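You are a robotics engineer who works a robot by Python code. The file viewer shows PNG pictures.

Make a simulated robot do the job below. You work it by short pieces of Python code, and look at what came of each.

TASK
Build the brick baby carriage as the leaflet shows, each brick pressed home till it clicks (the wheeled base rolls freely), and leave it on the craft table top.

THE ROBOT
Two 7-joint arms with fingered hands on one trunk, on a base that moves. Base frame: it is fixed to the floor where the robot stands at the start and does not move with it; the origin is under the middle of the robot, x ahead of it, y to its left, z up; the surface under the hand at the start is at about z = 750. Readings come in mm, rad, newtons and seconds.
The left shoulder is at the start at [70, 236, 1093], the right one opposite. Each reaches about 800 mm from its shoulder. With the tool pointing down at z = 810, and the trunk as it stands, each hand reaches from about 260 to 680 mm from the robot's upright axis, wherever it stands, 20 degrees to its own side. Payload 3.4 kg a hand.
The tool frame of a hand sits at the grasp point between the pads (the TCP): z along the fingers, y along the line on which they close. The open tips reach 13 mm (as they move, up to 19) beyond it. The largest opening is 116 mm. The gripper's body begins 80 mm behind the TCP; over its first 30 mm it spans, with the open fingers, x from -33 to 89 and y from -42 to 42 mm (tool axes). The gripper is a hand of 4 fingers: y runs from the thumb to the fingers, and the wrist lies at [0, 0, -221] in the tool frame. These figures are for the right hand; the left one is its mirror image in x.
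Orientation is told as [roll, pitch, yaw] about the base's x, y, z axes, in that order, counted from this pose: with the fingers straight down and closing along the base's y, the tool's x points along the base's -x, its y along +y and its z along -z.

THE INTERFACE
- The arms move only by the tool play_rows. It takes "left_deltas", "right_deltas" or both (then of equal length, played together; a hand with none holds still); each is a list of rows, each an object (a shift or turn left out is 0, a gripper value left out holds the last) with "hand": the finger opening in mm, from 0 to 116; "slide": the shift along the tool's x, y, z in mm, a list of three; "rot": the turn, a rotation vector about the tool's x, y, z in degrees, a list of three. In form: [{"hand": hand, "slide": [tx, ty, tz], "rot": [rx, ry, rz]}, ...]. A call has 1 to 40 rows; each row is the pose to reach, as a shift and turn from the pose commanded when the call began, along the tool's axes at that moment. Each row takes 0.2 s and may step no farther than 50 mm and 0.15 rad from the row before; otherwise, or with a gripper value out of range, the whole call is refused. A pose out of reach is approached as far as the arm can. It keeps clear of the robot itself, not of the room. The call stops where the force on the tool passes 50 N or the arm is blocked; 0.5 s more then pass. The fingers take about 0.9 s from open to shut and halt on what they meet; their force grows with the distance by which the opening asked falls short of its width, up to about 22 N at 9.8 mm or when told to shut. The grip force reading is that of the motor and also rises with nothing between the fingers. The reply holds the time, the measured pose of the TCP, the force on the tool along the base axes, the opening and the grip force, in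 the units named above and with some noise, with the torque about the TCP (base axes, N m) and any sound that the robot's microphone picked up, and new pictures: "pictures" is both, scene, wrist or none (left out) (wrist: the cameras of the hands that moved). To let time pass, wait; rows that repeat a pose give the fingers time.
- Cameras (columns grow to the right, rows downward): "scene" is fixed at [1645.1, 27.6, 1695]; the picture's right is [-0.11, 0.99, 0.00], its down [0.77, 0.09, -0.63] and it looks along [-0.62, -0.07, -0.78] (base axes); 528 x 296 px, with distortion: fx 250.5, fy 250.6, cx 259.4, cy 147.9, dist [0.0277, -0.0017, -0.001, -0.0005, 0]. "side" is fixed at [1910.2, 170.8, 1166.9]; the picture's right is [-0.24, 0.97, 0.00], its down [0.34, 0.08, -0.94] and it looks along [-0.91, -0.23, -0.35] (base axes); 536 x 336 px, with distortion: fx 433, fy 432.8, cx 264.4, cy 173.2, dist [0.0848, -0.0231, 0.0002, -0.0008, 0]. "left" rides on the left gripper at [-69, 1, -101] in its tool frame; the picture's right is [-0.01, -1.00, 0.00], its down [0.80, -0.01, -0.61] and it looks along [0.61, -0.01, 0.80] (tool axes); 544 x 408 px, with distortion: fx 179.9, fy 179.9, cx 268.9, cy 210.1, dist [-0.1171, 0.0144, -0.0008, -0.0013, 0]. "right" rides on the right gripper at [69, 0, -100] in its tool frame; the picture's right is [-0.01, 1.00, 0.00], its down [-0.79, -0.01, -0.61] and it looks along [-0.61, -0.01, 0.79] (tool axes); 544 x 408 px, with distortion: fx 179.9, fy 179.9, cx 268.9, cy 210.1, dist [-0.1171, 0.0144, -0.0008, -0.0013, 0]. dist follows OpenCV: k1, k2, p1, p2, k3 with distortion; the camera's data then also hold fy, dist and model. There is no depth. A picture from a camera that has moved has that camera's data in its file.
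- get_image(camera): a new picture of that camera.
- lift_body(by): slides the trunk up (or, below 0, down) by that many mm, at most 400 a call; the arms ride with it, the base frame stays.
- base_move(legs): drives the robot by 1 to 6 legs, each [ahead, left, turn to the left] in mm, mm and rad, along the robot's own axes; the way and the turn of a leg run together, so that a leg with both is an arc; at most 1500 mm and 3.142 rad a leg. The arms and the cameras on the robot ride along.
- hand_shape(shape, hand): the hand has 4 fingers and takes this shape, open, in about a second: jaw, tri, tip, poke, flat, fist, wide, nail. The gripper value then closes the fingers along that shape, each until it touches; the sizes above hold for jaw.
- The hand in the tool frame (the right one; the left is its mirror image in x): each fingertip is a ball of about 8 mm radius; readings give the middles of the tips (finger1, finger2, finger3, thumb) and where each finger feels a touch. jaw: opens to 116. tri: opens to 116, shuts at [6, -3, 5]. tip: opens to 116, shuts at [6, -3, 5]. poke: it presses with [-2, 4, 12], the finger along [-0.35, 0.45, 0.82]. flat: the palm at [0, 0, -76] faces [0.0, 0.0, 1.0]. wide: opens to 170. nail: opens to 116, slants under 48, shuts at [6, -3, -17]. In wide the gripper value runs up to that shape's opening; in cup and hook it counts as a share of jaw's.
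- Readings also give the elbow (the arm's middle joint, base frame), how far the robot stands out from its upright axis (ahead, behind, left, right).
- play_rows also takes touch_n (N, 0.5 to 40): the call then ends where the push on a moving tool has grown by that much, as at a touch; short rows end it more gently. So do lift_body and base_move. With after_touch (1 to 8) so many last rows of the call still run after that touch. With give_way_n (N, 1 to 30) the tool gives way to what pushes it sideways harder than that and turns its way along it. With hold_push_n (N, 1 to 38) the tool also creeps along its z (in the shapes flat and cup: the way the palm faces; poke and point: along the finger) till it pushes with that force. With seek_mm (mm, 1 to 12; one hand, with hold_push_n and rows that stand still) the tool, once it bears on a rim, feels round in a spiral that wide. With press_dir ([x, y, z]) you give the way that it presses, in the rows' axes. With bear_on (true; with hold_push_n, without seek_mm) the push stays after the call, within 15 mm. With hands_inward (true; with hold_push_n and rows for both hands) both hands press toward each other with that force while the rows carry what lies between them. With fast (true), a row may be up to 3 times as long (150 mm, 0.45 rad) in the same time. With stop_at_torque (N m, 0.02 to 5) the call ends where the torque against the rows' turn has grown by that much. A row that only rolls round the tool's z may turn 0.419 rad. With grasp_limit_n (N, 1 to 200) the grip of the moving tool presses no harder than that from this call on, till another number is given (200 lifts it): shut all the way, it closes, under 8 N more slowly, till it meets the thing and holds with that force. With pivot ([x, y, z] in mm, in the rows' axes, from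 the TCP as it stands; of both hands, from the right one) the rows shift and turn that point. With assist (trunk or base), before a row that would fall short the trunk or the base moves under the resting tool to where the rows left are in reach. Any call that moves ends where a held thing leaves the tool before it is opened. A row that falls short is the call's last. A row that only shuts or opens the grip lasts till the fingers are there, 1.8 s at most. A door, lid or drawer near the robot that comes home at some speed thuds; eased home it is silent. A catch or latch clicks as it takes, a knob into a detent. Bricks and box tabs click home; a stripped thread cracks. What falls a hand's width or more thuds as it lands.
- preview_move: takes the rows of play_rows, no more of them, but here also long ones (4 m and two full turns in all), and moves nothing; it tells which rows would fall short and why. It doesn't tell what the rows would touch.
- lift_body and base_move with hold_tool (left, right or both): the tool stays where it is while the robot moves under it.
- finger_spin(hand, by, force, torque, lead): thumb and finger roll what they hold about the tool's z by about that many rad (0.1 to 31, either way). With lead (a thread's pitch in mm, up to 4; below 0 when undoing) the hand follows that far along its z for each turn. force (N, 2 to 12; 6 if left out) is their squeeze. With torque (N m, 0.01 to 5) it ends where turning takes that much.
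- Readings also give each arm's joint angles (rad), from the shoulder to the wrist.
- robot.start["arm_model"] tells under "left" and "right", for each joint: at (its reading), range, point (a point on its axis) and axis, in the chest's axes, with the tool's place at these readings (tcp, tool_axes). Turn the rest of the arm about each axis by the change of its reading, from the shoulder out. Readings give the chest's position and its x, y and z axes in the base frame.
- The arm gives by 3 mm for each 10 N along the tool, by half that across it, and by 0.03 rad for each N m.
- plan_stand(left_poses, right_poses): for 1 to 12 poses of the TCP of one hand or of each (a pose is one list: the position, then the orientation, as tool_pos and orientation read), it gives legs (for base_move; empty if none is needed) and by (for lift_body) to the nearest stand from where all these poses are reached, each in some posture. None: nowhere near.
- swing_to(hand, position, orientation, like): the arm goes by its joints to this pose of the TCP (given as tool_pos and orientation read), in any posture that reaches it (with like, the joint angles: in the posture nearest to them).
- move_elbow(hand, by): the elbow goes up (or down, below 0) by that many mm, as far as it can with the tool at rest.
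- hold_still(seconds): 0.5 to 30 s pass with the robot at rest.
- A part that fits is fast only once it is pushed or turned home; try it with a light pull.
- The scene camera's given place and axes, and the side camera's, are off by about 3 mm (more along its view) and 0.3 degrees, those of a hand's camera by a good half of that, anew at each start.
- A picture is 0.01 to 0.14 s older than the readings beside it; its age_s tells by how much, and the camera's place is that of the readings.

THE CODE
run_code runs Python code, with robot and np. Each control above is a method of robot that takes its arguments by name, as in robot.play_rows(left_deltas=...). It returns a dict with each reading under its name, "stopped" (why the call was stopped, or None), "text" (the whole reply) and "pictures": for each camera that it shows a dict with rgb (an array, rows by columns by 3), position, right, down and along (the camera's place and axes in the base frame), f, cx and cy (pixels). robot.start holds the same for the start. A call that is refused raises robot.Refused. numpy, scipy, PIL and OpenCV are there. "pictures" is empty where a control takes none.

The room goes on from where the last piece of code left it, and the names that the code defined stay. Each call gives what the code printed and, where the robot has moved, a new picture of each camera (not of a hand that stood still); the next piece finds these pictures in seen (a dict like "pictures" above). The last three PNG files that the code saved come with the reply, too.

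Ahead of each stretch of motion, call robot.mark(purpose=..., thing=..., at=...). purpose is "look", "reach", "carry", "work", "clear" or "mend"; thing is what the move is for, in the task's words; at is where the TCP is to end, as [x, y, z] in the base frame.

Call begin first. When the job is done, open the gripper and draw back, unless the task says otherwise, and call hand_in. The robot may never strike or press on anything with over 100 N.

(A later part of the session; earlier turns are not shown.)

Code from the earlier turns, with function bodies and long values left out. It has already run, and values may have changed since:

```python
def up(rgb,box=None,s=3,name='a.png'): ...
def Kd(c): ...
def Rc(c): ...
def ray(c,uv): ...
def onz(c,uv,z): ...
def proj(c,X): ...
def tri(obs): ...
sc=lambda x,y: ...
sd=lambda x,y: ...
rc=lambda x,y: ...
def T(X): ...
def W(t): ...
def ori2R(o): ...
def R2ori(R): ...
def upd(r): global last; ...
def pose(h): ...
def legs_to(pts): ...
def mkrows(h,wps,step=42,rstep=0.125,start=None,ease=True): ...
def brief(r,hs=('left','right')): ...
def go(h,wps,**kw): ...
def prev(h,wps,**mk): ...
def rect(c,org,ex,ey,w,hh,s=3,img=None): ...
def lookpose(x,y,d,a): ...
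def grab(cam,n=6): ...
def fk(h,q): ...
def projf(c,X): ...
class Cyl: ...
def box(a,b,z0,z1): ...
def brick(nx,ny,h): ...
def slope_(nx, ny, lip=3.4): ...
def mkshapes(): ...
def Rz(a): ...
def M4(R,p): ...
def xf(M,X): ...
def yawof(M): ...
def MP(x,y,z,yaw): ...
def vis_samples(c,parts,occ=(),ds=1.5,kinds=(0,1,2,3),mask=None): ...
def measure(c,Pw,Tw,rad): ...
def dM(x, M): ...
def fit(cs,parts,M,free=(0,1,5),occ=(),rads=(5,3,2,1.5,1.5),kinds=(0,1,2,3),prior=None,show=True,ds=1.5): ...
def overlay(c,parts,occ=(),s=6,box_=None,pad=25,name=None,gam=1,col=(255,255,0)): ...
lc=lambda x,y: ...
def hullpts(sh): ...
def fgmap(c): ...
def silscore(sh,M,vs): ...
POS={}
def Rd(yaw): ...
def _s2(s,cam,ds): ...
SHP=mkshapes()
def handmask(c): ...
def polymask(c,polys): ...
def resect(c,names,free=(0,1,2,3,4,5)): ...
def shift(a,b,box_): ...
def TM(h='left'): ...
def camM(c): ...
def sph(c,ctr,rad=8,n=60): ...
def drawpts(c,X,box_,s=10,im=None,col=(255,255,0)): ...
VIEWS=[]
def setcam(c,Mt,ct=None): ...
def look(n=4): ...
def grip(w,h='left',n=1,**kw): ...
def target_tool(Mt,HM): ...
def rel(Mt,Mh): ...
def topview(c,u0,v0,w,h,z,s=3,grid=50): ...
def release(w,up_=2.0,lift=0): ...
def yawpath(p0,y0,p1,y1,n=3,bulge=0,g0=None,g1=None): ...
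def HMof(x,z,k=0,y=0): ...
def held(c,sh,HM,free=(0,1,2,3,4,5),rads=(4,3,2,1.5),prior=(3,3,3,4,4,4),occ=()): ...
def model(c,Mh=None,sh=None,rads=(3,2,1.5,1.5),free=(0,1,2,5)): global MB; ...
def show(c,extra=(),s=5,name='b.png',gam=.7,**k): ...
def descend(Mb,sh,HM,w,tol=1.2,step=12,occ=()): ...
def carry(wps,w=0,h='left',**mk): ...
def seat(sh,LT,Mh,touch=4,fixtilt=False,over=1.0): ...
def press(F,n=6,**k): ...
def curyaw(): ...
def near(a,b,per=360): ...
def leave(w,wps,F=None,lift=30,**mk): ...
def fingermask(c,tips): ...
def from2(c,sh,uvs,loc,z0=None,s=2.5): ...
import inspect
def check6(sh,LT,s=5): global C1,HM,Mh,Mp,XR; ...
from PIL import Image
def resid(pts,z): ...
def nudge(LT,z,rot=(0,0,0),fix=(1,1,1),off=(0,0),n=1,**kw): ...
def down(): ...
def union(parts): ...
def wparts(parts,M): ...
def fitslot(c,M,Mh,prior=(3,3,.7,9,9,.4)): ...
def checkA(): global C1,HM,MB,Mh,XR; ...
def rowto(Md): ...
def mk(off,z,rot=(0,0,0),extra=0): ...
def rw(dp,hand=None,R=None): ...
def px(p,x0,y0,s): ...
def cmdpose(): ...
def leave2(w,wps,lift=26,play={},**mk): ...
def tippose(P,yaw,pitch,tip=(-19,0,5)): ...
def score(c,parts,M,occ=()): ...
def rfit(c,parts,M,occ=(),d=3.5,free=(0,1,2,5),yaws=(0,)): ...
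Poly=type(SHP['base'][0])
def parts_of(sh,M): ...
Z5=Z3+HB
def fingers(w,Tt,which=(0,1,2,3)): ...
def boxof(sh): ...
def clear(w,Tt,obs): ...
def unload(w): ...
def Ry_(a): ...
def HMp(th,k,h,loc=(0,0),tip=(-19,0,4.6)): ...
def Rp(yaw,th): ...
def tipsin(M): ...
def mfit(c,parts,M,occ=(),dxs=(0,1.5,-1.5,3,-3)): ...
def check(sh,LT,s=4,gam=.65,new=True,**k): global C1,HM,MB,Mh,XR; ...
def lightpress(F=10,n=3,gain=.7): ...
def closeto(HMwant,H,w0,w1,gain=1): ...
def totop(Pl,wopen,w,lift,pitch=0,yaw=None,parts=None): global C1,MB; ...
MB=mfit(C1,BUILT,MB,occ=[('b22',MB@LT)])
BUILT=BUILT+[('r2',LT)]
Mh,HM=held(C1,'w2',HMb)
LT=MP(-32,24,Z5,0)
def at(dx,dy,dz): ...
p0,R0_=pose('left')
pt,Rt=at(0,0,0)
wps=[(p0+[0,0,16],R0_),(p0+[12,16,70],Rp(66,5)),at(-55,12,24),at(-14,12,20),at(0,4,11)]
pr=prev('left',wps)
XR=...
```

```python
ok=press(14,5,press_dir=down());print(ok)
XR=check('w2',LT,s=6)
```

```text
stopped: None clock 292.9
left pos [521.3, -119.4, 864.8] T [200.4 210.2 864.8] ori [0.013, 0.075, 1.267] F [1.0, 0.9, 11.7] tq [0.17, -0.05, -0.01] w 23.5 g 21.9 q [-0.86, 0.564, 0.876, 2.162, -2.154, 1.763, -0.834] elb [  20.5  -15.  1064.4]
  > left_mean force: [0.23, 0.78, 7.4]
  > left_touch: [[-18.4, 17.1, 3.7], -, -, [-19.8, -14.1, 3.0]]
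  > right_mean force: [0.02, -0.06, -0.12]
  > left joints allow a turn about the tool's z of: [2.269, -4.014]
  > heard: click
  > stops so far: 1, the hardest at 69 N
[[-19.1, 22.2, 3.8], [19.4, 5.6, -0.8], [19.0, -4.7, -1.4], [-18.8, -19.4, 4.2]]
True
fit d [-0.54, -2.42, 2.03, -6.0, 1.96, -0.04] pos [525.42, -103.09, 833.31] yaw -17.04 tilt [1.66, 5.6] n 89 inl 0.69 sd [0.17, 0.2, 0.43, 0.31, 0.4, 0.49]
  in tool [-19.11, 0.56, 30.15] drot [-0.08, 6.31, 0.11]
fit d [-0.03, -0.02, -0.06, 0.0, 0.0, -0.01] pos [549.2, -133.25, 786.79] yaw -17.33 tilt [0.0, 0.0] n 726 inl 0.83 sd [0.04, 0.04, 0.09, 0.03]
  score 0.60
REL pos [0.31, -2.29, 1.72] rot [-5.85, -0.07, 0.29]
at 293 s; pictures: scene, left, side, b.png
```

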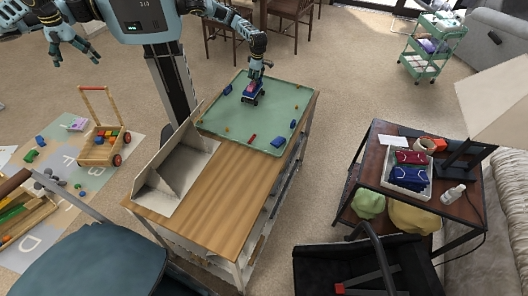

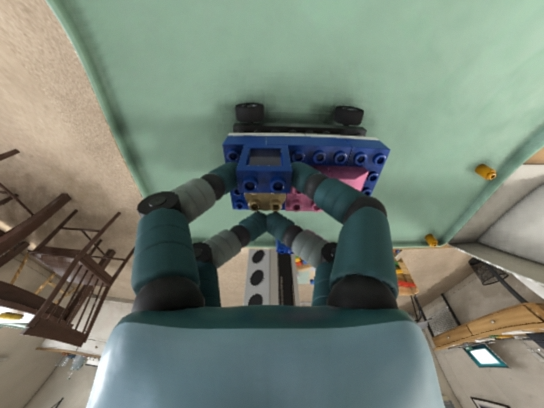

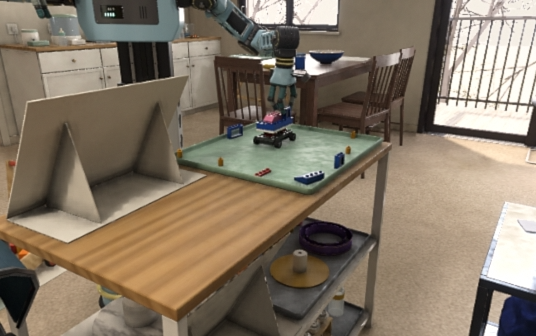

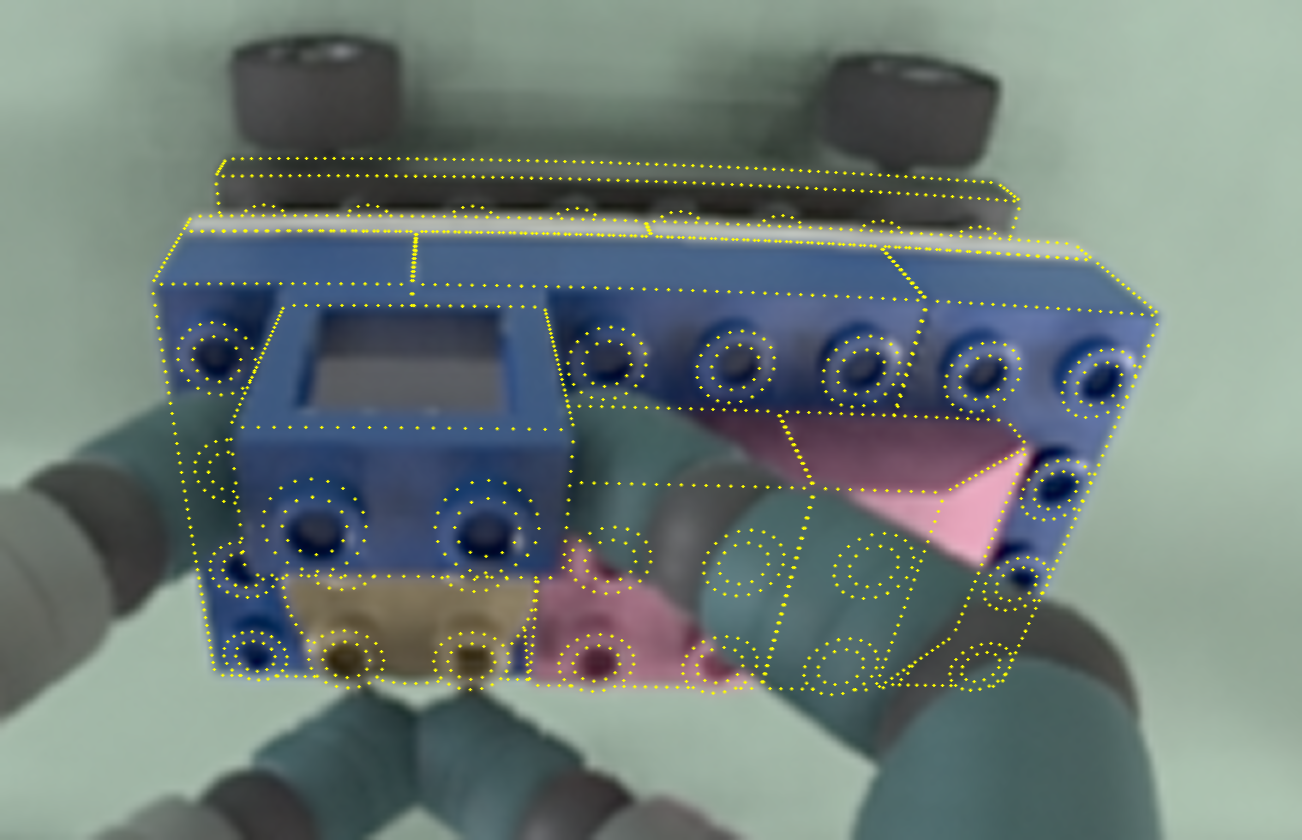

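```python
BUILT=BUILT+[('w2',LT)]
Mb=POS['win2B'].copy();print(yawof(Mb))
HMb=HMp(-10,-90,30.0,tip=(-18.6,0,4.9));pt,Rt=target_tool(Mb,HMb);p0,_=pose('left');print(pt,T(pt))
wps=[(p0+[36,36,38],Rp(72,2),46),(p0*.3+pt*.7+[0,0,58],Rp(70,-8),46),(pt+[0,0,36],Rt,46)]
pr=prev('left',wps+[(pt,Rt)])
if 'every row' in pr['text']:
    robot.mark(purpose='reach',thing='second small window',at=[float(x) for x in pt])
    r=leave2(46,wps,lift=30,step=36,rstep=.14)
    C1=look();Mb=rfit(C1,'w2',Mb)
    overlay(C1,[('w2',Mb)],s=8,name='b.png',gam=.7)
```

```text
-21.06411401429621
[736.5  76.2 787.1] [343.4 463.4 787.1]
every row is in reach
left fingertips at the last pose, as now bent (base frame): [[723.0, 101.0, 780.0], [724.0, 60.0, 779.0], [734.0, 56.0, 779.0], [761.0, 87.0, 780.0]]
stopped: None clock 297.1
left pos [737.4, 77.4, 821.6] T [343.8 464.9 821.6] ori [0.002, -0.163, 1.199] F [0.1, 0.0, 0.2] tq [-0.01, 0.04, 0.01] w 46.6 g 0.1 q [0.394, 0.988, -0.234, 1.019, -2.231, 1.333, -0.983] elb [ 183.8  170.6 1087.7]
  > left joints allow a turn about the tool's z of: [2.094, -4.189]
  > stops so far: 1, the hardest at 69 N
fit d [-0.09, -0.46, -3.25, 0.0, 0.0, 0.08] pos [746.19, 94.78, 752.25] yaw -21.86 tilt [0.0, 0.0] n 125 inl 0.87 sd [0.07, 0.11, 0.47, 0.38]
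score 0.68
at 297 s; pictures: scene, left, side, b.png
```

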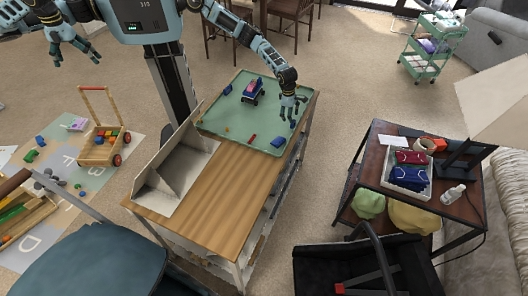

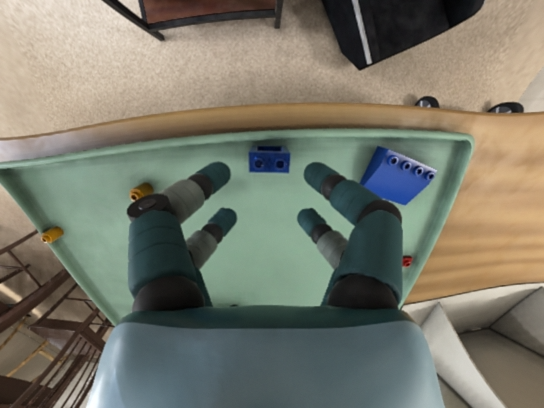

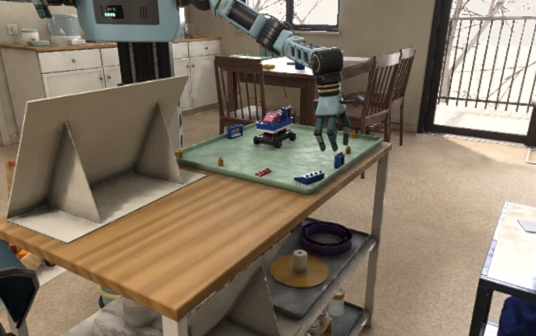

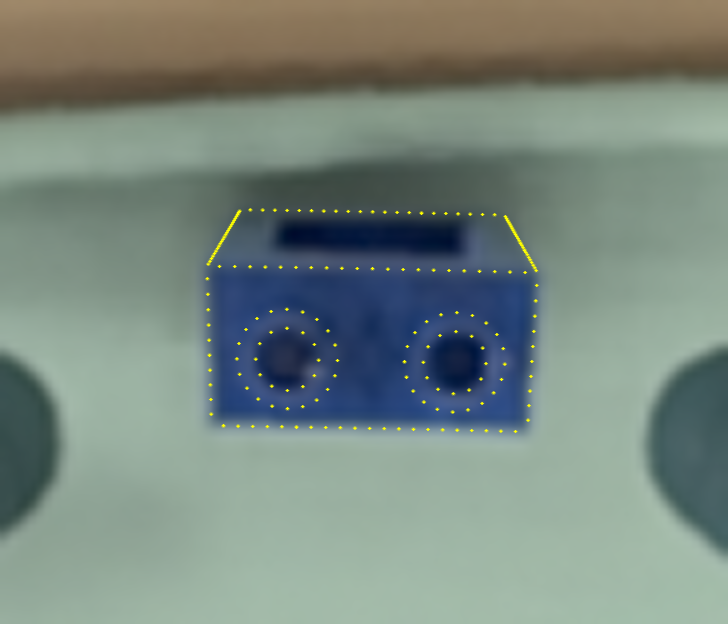

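```python
Ms=rfit(C1,'s34',POS['slope'],free=(0,1,5));overlay(C1,[('s34',Ms)],s=8,name='a.png',gam=.7,pad=12);CS=C1
Mb[2,3]=754.0;Mb=fit(C1,'w2',Mb,rads=(2,1.5,1.5))
c,Mb2,H=descend(Mb,'w2',HMb,44)
print(tipsin(Mb2))
d=H[:3,3]-HMb[:3,3]
if np.abs(d).max()<3.5:
    sl=[d[0]*.7,d[1]*.6,d[2]*.5]
    r=upd(robot.play_rows(left_deltas=[{'slide':sl,'hand':38},{'slide':sl,'hand':16},{'slide':sl,'hand':16}]));brief(r,('left',));print(r['left_fingertips'])
    C1=look();Mh,HM=held(C1,'w2',HMb);print(tipsin(Mh))
    overlay(C1,[('w2',Mh)],s=6,name='b.png',gam=.7,pad=40)
```

```text
fit d [0.01, -0.01, 0.0, 0.0, 0.0, -0.01] pos [861.16, 29.01, 755.5] yaw -126.31 tilt [0.0, 0.0] n 173 inl 0.76 sd [0.08, 0.06, 0.14]
score 0.59
fit d [0.07, 0.24, 0.0, 0.0, 0.0, -0.11] pos [746.25, 95.02, 754.0] yaw -21.96 tilt [0.0, 0.0] n 126 inl 0.78 sd [0.06, 0.06, 0.42]
stopped: None clock 298.5
left pos [738.7, 77.2, 786.7] T [345.1 465.1 786.7] ori [-0.003, -0.171, 1.19] F [0.2, -0.6, 0.2] tq [-0.02, 0.01, 0.02] w 45.2 g 0.0 q [0.414, 0.929, -0.274, 0.922, -2.255, 1.237, -1.018] elb [ 196.   165.3 1077.5]
  > left joints allow a turn about the tool's z of: [2.094, -4.189]
  > stops so far: 1, the hardest at 69 N
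fit d [-0.53, 1.18, 0.0, 0.0, 0.0, -0.48] pos [745.72, 96.2, 754.0] yaw -22.45 tilt [0.0, 0.0] n 122 inl 0.87 sd [0.05, 0.05, 0.3]
fit d [0.0, 0.01, 0.04, 0.0, 0.0, 0.0] pos [745.73, 96.21, 754.04] yaw -22.45 tilt [0.0, 0.0] n 122 inl 0.87 sd [0.05, 0.07, 0.24, 0.3]
  before closing: in tool [-14.41, 0.65, 35.63] want [-13.4   0.   34.4]
[[-30.   -0.6  31.3]
 [-29.4 -38.8  25.7]
 [ 30.5 -38.4  25.6]
 [ 31.1  -0.3  31.8]]
stopped: None clock 300.0
left pos [738.4, 77.4, 786.3] T [344.8 465.2 786.3] ori [-0.003, -0.173, 1.19] F [-0.7, -0.2, -0.5] tq [-0.02, 0.01, 0.03] w 24.3 g 19.1 q [0.414, 0.929, -0.274, 0.92, -2.255, 1.236, -1.018] elb [ 196.   165.3 1077.5]
  > left_mean force: [-0.19, -0.04, -0.02]
  > left_touch: [[-18.5, 16.0, 3.9], -, -, [-19.0, -14.6, 4.1]]
  > right_mean force: [-0.34, -0.06, -0.02]
  > left joints allow a turn about the tool's z of: [1.92, -4.189]
  > stops so far: 1, the hardest at 69 N
[[-19.3, 21.0, 4.0], [19.3, 4.2, -1.1], [18.7, -5.4, -0.6], [-18.9, -20.7, 3.7]]
fit d [0.77, -0.71, -0.15, -1.79, -1.45, -0.24] pos [746.37, 94.41, 754.52] yaw -22.07 tilt [-1.57, 1.94] n 84 inl 0.90 sd [0.15, 0.18, 0.57, 0.24, 0.35, 0.36]
  in tool [-13.0, -0.97, 34.53] drot [2.02, 1.12, -0.11]
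[[-20.9   0.2  31.9]
 [ -4.  -38.6  28.9]
 [  5.6 -37.9  28.2]
 [ 20.8  -0.1  30.7]]
at 300 s; pictures: scene, left, side, a.png, b.png
```

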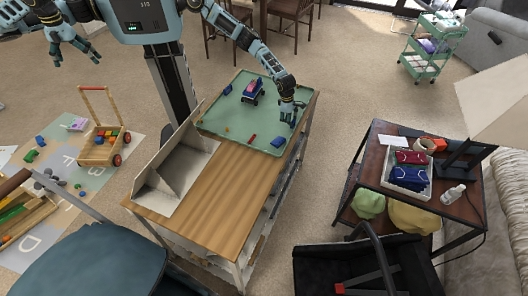

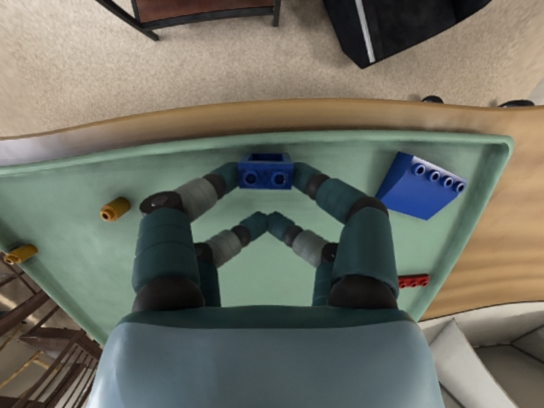

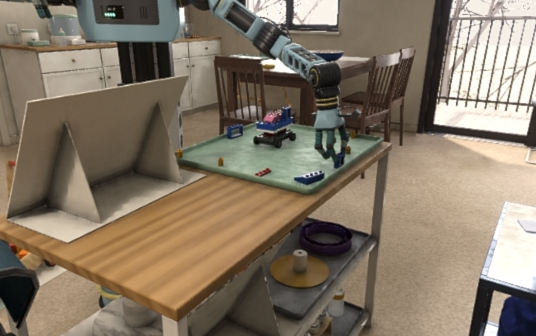

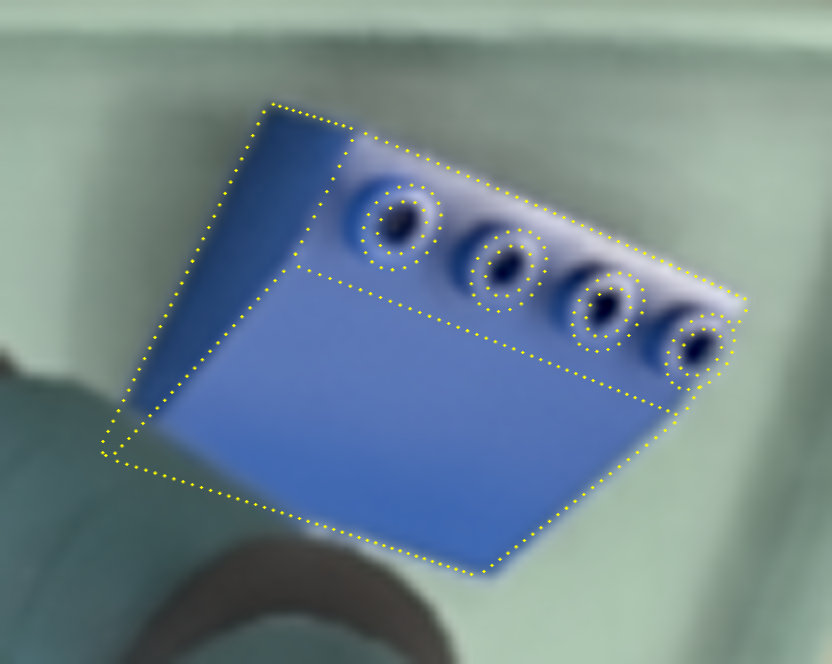

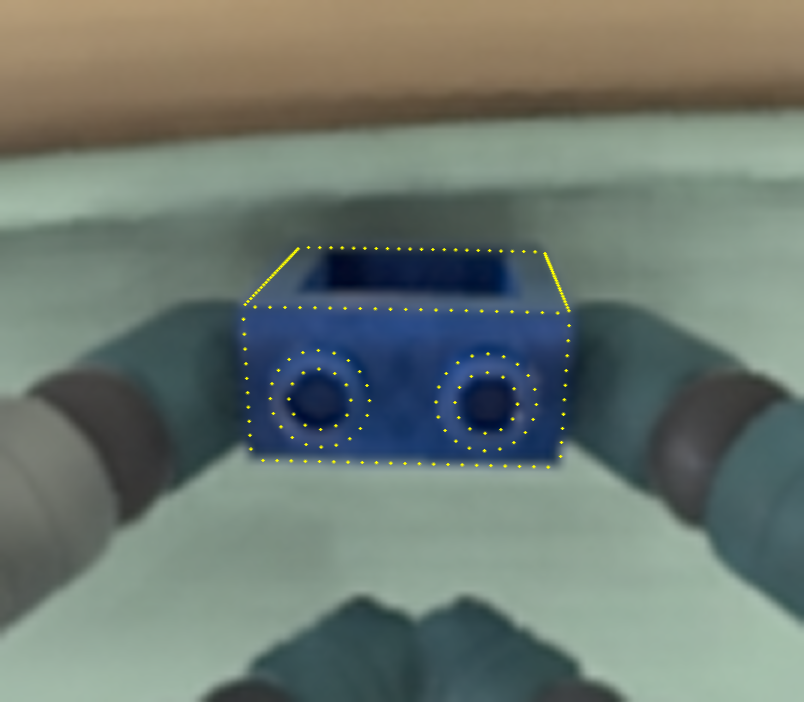

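```python
POS['slope']=Ms
LT=MP(-32,-24,Z5,0);MB[2,3]=787.5
pt,Rt=at(0,0,0)
robot.mark(purpose='carry',thing='second small window',at=[float(x) for x in pt])
r=upd(robot.lift_body(by=80));brief(r,('left',))
p0,R0_=pose('left')
wps=[(p0*.6+pt*.4+[0,0,66],Rp(71,-10)),at(0,52,54),at(0,4,52),at(0,-4,30),at(0,-4,12)]
pr=prev('left',wps,step=32)
print([np.round(T(w[0])).tolist() for w in wps])
```

```text
stopped: None clock 301.4
left pos [739.4, 77.0, 865.1] T [345.8 465.1 865.1] ori [-0.003, -0.171, 1.191] F [0.0, -0.2, 0.3] tq [0.05, -0.02, 0.0] w 23.4 g 17.2 q [0.414, 0.918, -0.258, 0.911, -2.269, 1.237, -1.026] elb [ 198.5  162.5 1154.7]
  > left_touch: [[-18.5, 15.9, 4.1], -, -, [-19.1, -15.5, 4.1]]
  > stops so far: 1, the hardest at 69 N
every row is in reach
left fingertips at the last pose, as now bent (base frame): [[489.0, -144.0, 875.0], [493.0, -185.0, 871.0], [504.0, -189.0, 871.0], [528.0, -156.0, 874.0]]
[[288.0, 344.0, 931.0], [199.0, 214.0, 918.0], [200.0, 166.0, 916.0], [200.0, 158.0, 894.0], [200.0, 158.0, 876.0]]
at 301 s; pictures: scene, right, left, side
```

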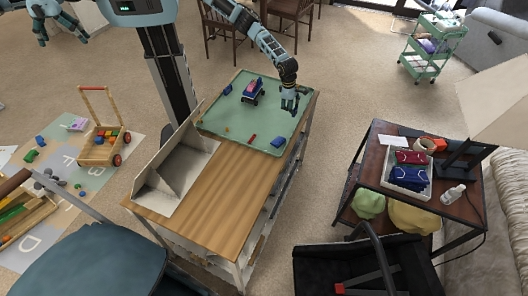

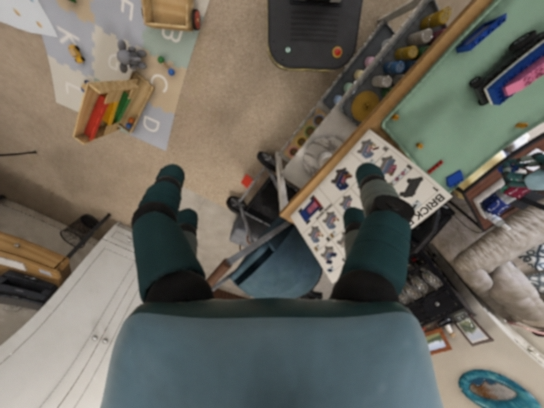

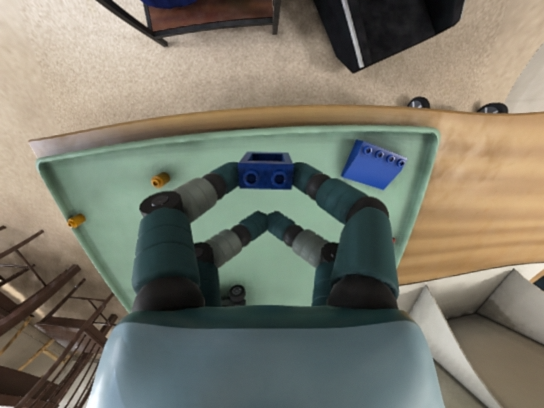

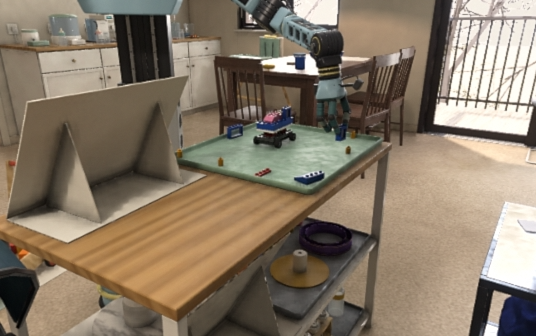

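```python
r=carry(wps,w=12,step=32,rstep=.14);print(r['left_fingertips'])
XR=check('w2',LT,s=5)
```

```text
stopped: None clock 305.4
left pos [503.0, -168.7, 873.7] T [198.6 157.6 873.7] ori [0.034, -0.199, 1.262] F [-0.3, 0.2, 0.3] tq [-0.01, -0.02, 0.01] w 23.3 g 22.5 q [-1.019, 0.201, 0.609, 2.347, -2.688, 1.349, -0.833] elb [  25.5 -126.7 1143.2]
  > left_touch: [[-19.1, 15.9, 4.9], -, -, [-19.3, -14.8, 3.3]]
  > left joints allow a turn about the tool's z of: [2.269, -4.189]
  > stops so far: 1, the hardest at 69 N
[[-19.3, 21.0, 4.0], [18.4, 4.9, 0.5], [18.5, -5.4, 0.3], [-18.9, -20.7, 3.7]]
fit d [0.03, 0.6, 3.9, -1.74, 0.58, 0.48] pos [508.79, -149.4, 846.31] yaw -17.10 tilt [0.4, 1.51] n 87 inl 0.74 sd [0.16, 0.14, 0.47, 0.33, 0.38, 0.4]
  in tool [-14.34, -0.7, 30.83] drot [-0.11, 1.85, -0.4]
fit d [-0.0, 0.01, -0.07, 0.0, 0.0, -0.0] pos [548.17, -131.88, 787.32] yaw -17.38 tilt [0.0, 0.0] n 737 inl 0.77 sd [0.03, 0.02, 0.08, 0.03]
  score 0.66
REL pos [-0.35, -4.48, 14.18] rot [-1.56, -0.07, 0.28]
at 305 s; pictures: scene, left, side, b.png
```

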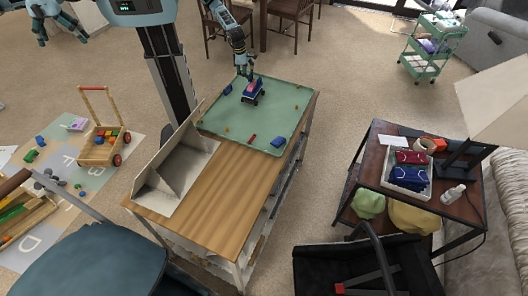

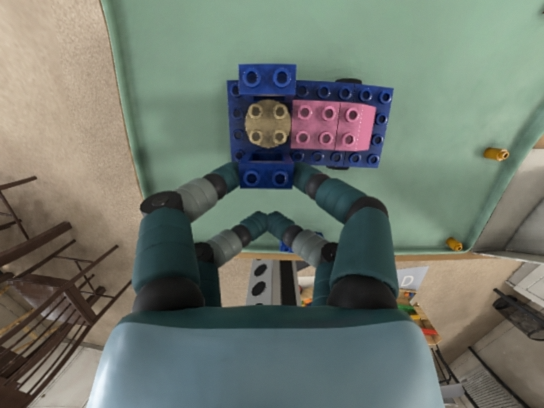

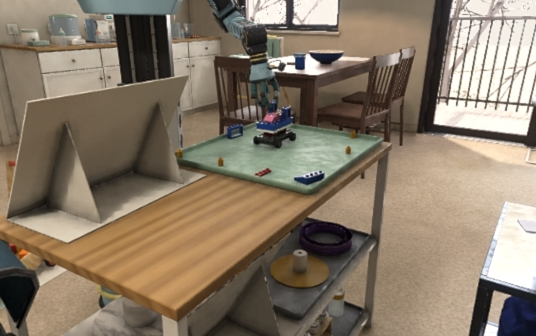

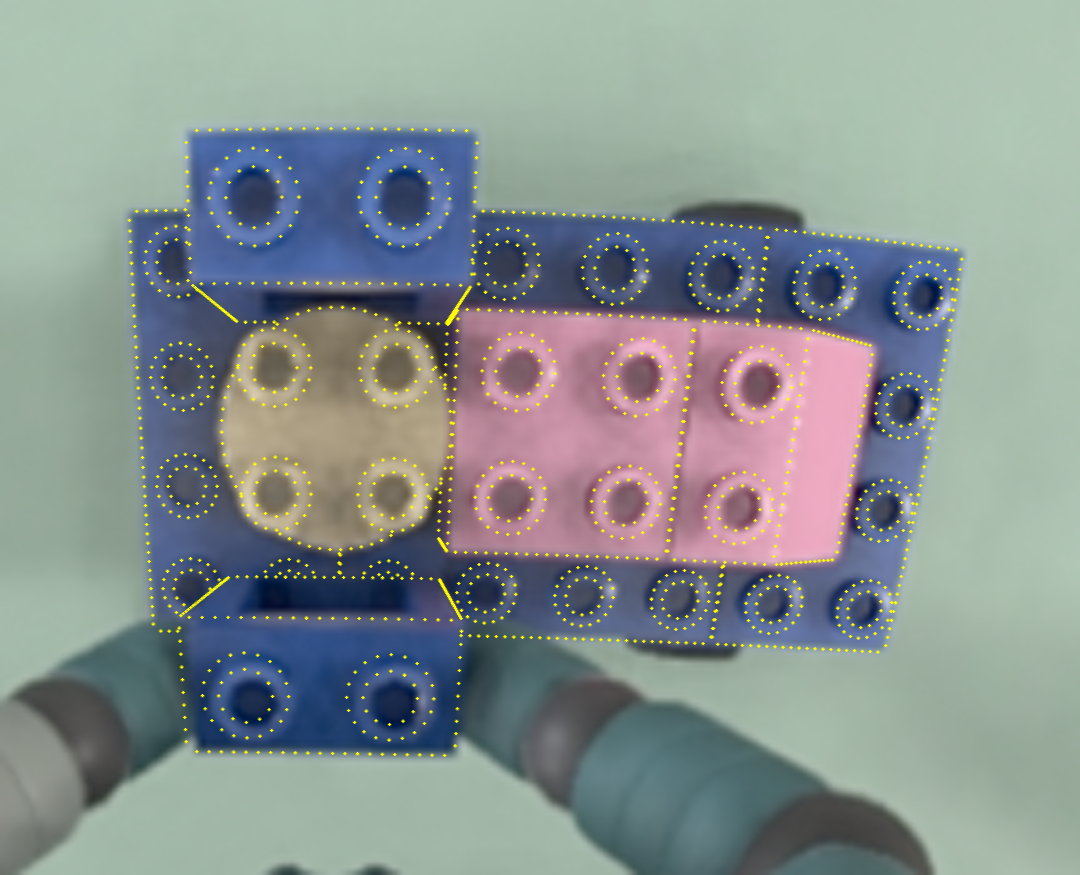

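```python
nudge(LT,8.0,fix=(.5,0,.8),off=(0,-1.0),n=3)
XR=check('w2',LT,s=5)
def zoom(c,box,s=10,name='a.png',lo=0,hi=160):
    x=np.clip((c['rgb'][box[1]:box[3],box[0]:box[2]]-lo)/(hi-lo),0,1)**.7*255
    Image.fromarray(x.astype(np.uint8)).resize(((box[2]-box[0])*s,(box[3]-box[1])*s),Image.BICUBIC).save(name)
zoom(C1,(220,125,320,195),hi=130)
```

```text
nudge [-1.8 -0.5  6.9] [ 0.  -0.8  0.2]
stopped: None clock 306.3
left pos [505.8, -167.3, 868.2] T [200.8 159.8 868.2] ori [0.041, -0.206, 1.262] F [0.3, 0.4, -0.4] tq [-0.01, 0.02, 0.02] w 23.3 g 22.0 q [-1.007, 0.206, 0.597, 2.328, -2.707, 1.337, -0.829] elb [  28.6 -126.5 1141.2]
  > left_touch: [[-18.4, 16.4, 3.6], -, -, [-19.3, -16.0, 4.0]]
  > left joints allow a turn about the tool's z of: [2.269, -4.189]
  > stops so far: 1, the hardest at 69 N
fit d [0.14, 0.06, 1.97, -1.09, -0.42, 0.35] pos [511.58, -147.69, 842.93] yaw -16.67 tilt [0.22, 2.1] n 81 inl 0.84 sd [0.21, 0.15, 0.49, 0.25, 0.45, 0.37]
  in tool [-14.84, -0.74, 28.92] drot [0.65, 0.93, -0.45]
fit d [-0.0, 0.01, -0.06, 0.0, 0.0, -0.01] pos [549.65, -133.45, 786.91] yaw -17.34 tilt [0.0, 0.0] n 711 inl 0.81 sd [0.03, 0.02, 0.07, 0.03]
  score 0.68
REL pos [-0.1, -0.94, 11.22] rot [-2.07, -0.41, 0.67]
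at 306 s; pictures: scene, left, side, b.png, a.png
```

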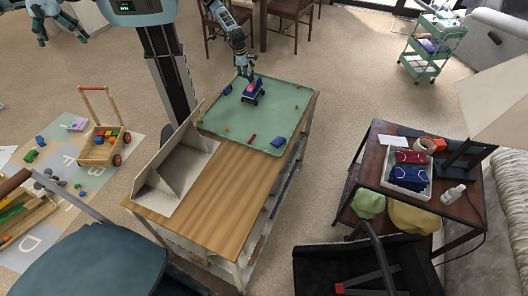

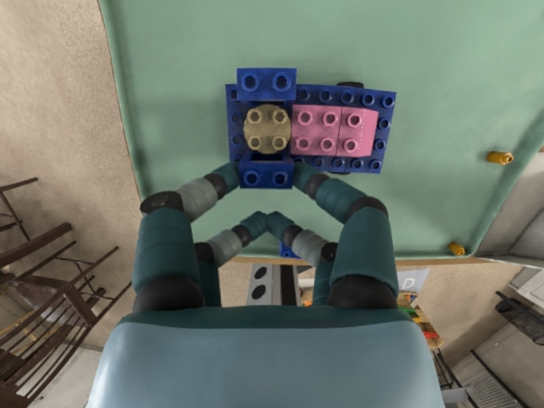

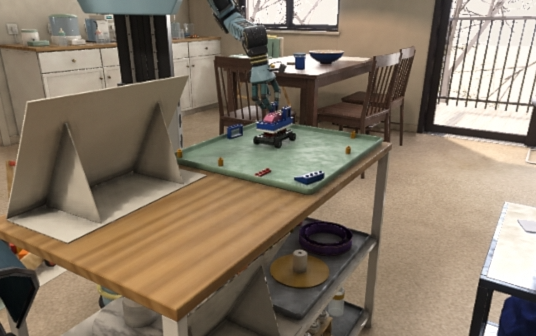

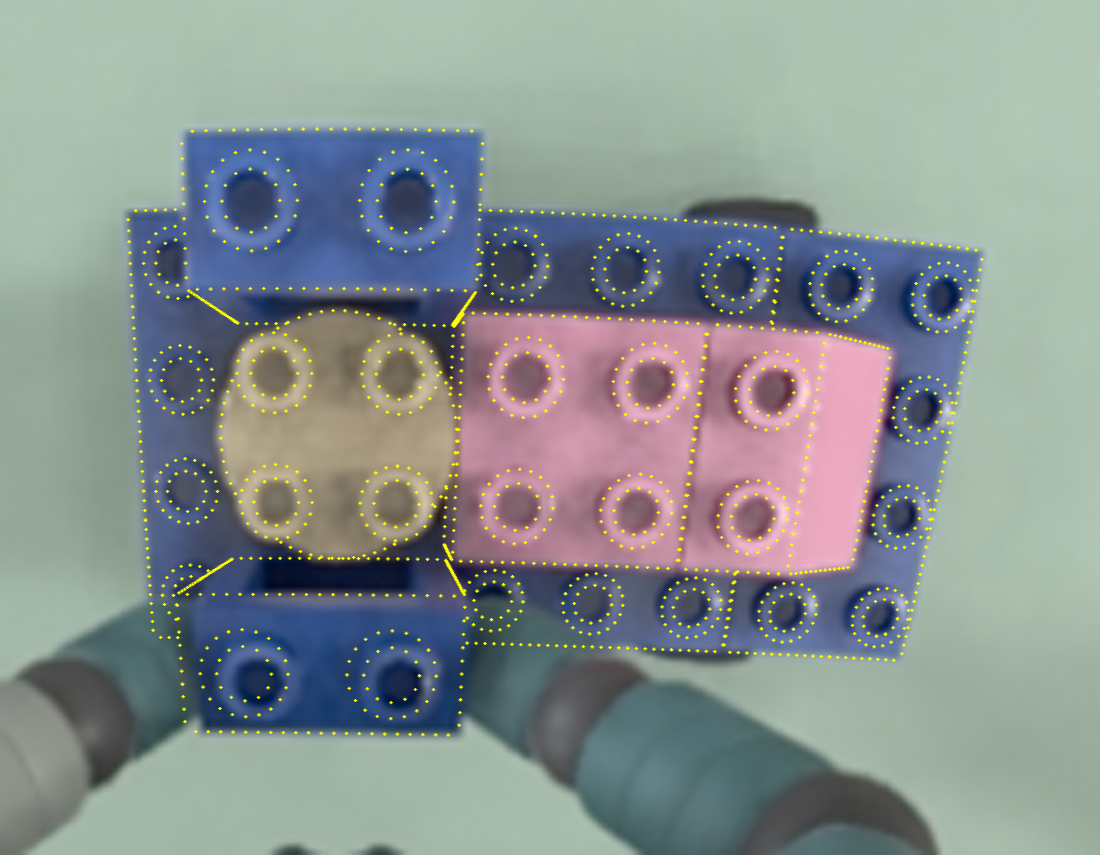

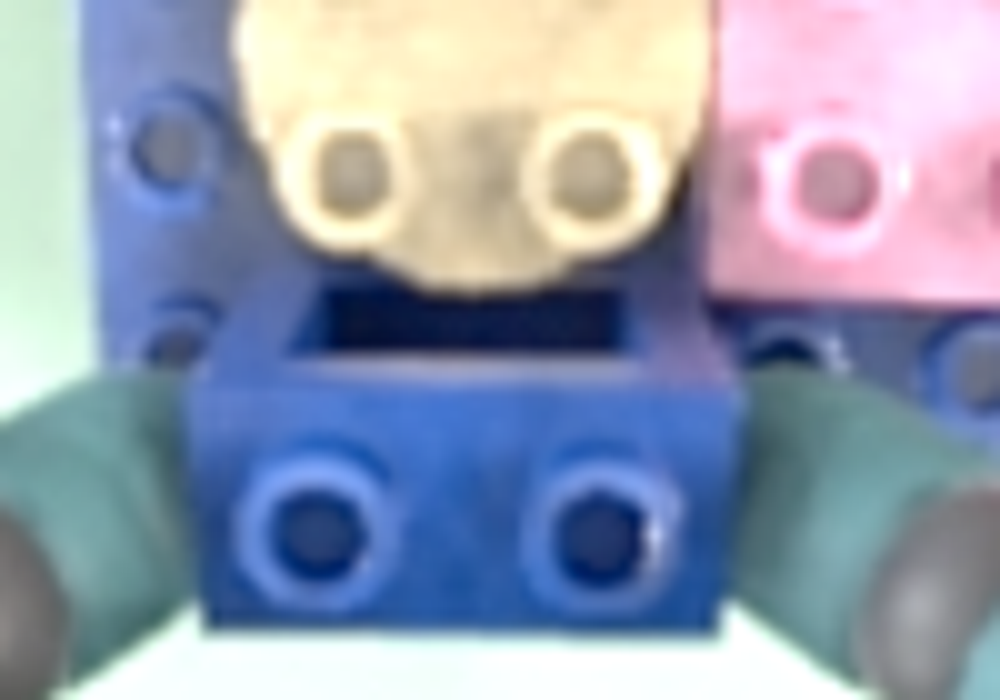

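```python
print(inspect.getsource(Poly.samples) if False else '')
class Opening:
    def __init__(s,a,z0,z1): s.a,s.z0,s.z1=a,z0,z1
    def samples(s,cam,ds):
        if abs(cam[1])<9: return np.zeros((0,3)),np.zeros((0,3)),np.zeros(0,int)
        y=7.9*np.sign(cam[1]);P=[];Tn=[]
        cs=[(-s.a,s.z0),(s.a,s.z0),(s.a,s.z1),(-s.a,s.z1)]
        for (x0,z0),(x1,z1) in zip(cs,cs[1:]+cs[:1]):
            L=np.hypot(x1-x0,z1-z0);n=int(L/ds)
            for t in (np.arange(n)+.5)/n: P.append([x0+(x1-x0)*t,y*1.001,z0+(z1-z0)*t]);Tn.append([(x1-x0)/L,0,(z1-z0)/L])
        return np.array(P),np.array(Tn),np.zeros(len(P),int)
    def hit(s,p,cam,m): return np.zeros(len(p),bool)
print(np.round(SHP['w2'][0].v,1).tolist())
cA=[c for c in VIEWS if abs(c['TM'][0,3]-385.6)<.3 and abs(c['TM'][2,3]-790.9)<.3][0]
MA=fit(cA,'w2',MP(393.98,-156.47,754.48,-25.86),free=(0,1,2,5),rads=(2,1.5,1.5))
base_=SHP['w2']
def sc(a,z0,z1): return score(cA,[([Opening(a,z0,z1)],np.eye(4))],MA)
best=max((sc(a,z0,z1),a,z0,z1) for a in (10,10.5,11,11.5,12) for z0 in (5,6,7,8,9,10) for z1 in (30,31,32,33,34));print(best)
_,a_,z0_,z1_=best
W2=list(base_)+[Opening(a_,z0_,z1_)];SHP['w2o']=W2;SHP['w4o']=list(SHP['w4'])+[Opening(a_+16,z0_,z1_)]
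overlay(cA,[('w2o',MA)],s=8,name='a.png',gam=.7,pad=10)
cP=[c for c in VIEWS if abs(c['TM'][0,3]-738.4)<.3 and abs(c['TM'][2,3]-786.3)<.3][0]
M1,H1=held(cP,'w2o',HMb)
for c in VIEWS[-2:]:
    M2,H2=held(c,'w2o',H1,rads=(1.5,1.2,1.2),prior=(1,1,1,1,1,1),occ=wparts(BUILT,MB) if c is VIEWS[-1] else ())
rel(MB@LT,C1['TM']@H1);rel(MB@LT,M2)
overlay(C1,[('w2o',M2)],occ=wparts(BUILT,MB),s=10,name='b.png',gam=.55,pad=12)
```

```text
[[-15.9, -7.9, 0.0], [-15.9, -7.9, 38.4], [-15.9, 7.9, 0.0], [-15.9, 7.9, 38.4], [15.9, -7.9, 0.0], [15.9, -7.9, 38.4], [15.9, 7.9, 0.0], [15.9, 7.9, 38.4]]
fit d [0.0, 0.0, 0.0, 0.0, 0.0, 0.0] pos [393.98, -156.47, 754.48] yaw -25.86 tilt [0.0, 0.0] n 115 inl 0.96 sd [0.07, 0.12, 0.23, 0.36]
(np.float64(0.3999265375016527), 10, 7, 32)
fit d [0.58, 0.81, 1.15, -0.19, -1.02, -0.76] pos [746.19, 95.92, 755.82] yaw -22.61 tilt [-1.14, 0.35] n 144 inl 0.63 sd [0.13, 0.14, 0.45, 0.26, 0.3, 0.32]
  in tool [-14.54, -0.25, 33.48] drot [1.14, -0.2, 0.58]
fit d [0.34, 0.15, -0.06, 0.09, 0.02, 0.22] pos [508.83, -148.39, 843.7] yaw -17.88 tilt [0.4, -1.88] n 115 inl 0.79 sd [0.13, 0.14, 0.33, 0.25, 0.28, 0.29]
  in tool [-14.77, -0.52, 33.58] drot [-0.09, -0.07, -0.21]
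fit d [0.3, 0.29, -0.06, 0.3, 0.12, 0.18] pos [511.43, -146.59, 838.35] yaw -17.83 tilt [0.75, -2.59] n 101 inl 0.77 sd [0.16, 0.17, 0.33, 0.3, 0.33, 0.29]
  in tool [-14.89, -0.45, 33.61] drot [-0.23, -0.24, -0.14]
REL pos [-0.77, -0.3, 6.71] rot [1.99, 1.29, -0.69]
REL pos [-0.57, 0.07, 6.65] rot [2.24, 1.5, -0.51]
at 306 s; pictures: a.png, b.png
```

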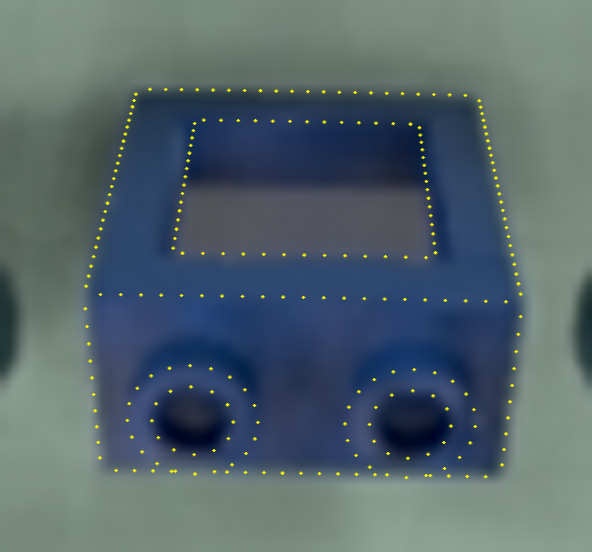

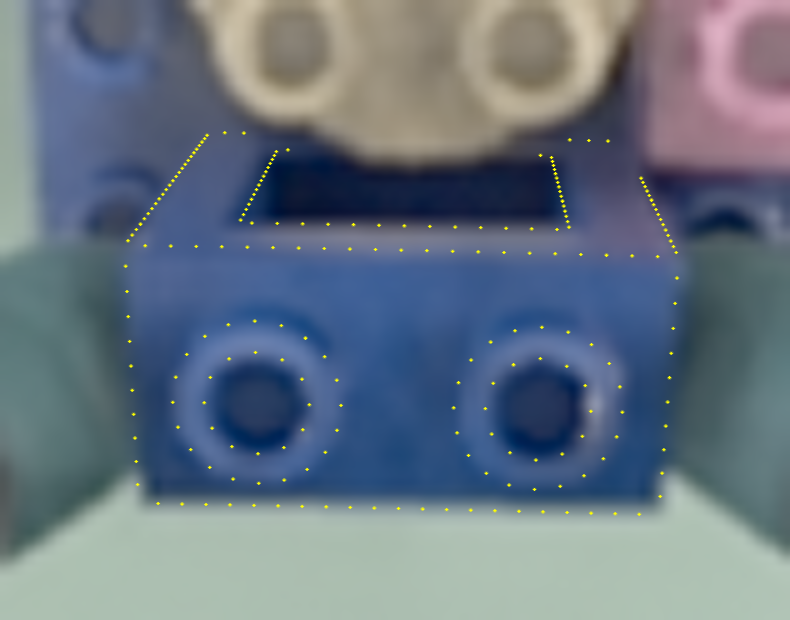

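```python
SHP['w2o']=list(base_)+[Opening(11,6.6,32)];SHP['w4o']=list(SHP['w4'])+[Opening(27,6.6,32)]
MA2=fit(cA,'w2o',MA,free=(0,1,2,3,4,5),rads=(1.5,1.2,1.2))
M1,H1=held(cP,'w2o',HMb,rads=(3,2,1.5,1.2))
HM=H1;Mh,HM=held(C1,'w2o',H1,rads=(1.5,1.2,1.2),prior=(1,1,1,1,1,1),occ=wparts(BUILT,MB));XR=rel(MB@LT,Mh)
nudge(LT,5.6,fix=(.9,.7,.3),off=(0,-.3),n=2)
def checkw(sh,s=5):
    global C1,Mh,XR,MB
    C1=look();MB=mfit(C1,BUILT,MB,[(sh,C1['TM']@HM)]);Mh,H=held(C1,sh,HM,rads=(1.5,1.2,1.2),prior=(.7,.7,.7,.7,.7,.7),occ=wparts(BUILT,MB));XR=rel(MB@LT,Mh)
    overlay(C1,wparts(BUILT,MB)+[(sh,Mh)],s=s,name='b.png',gam=.6);return H
H=checkw('w2o');zoom(C1,(220,125,320,195),hi=130)
```

```text
fit d [-0.22, 0.13, -0.14, 0.52, 0.36, -0.41] pos [393.76, -156.34, 754.35] yaw -26.27 tilt [0.36, -0.52] n 150 inl 0.89 sd [0.11, 0.14, 0.26, 0.22, 0.22, 0.38]
fit d [0.66, 0.54, 0.46, -0.37, -1.53, -0.39] pos [746.27, 95.65, 755.14] yaw -22.24 tilt [-1.66, 0.52] n 140 inl 0.84 sd [0.11, 0.12, 0.41, 0.25, 0.29, 0.32]
  in tool [-14.21, -0.42, 34.12] drot [1.61, -0.23, 0.12]
fit d [0.22, 0.25, 0.04, 0.18, 0.35, 0.13] pos [511.43, -146.86, 837.76] yaw -17.52 tilt [0.46, -2.34] n 104 inl 0.87 sd [0.16, 0.15, 0.32, 0.28, 0.31, 0.29]
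  in tool [-14.51, -0.55, 34.14] drot [-0.41, -0.06, -0.05]
REL pos [-0.5, -0.19, 6.05] rot [2.09, 1.14, -0.2]
nudge [-0.9 -0.1 -0.1] [ 0.8  1.9 -0.1]
stopped: None clock 307.1
left pos [505.3, -165.9, 869.2] T [199.9 161.  869.2] ori [0.018, -0.184, 1.266] F [0.2, 0.3, -0.7] tq [-0.02, 0.02, 0.0] w 23.3 g 21.8 q [-1.0, 0.218, 0.616, 2.313, -2.655, 1.344, -0.846] elb [  26.8 -120.5 1140.5]
  > left_touch: [[-19.7, 15.8, 3.9], -, -, [-19.3, -16.1, 3.4]]
  > left joints allow a turn about the tool's z of: [2.269, -4.189]
  > stops so far: 1, the hardest at 69 N
fit d [0.0, 0.0, -0.01, 0.0, 0.0, -0.0] pos [548.37, -133.04, 788.73] yaw -17.28 tilt [0.0, 0.0] n 713 inl 0.75 sd [0.03, 0.02, 0.08, 0.03]
  score 0.66
fit d [0.04, 0.01, -0.04, -0.01, 0.17, 0.11] pos [511.43, -146.3, 838.25] yaw -17.45 tilt [-0.22, -0.74] n 101 inl 0.92 sd [0.14, 0.13, 0.26, 0.23, 0.26, 0.25]
  in tool [-14.53, -0.58, 34.18] drot [-0.18, 0.06, -0.08]
REL pos [0.66, 0.36, 4.72] rot [0.77, 0.01, -0.17]
at 307 s; pictures: scene, side, b.png, a.png
```

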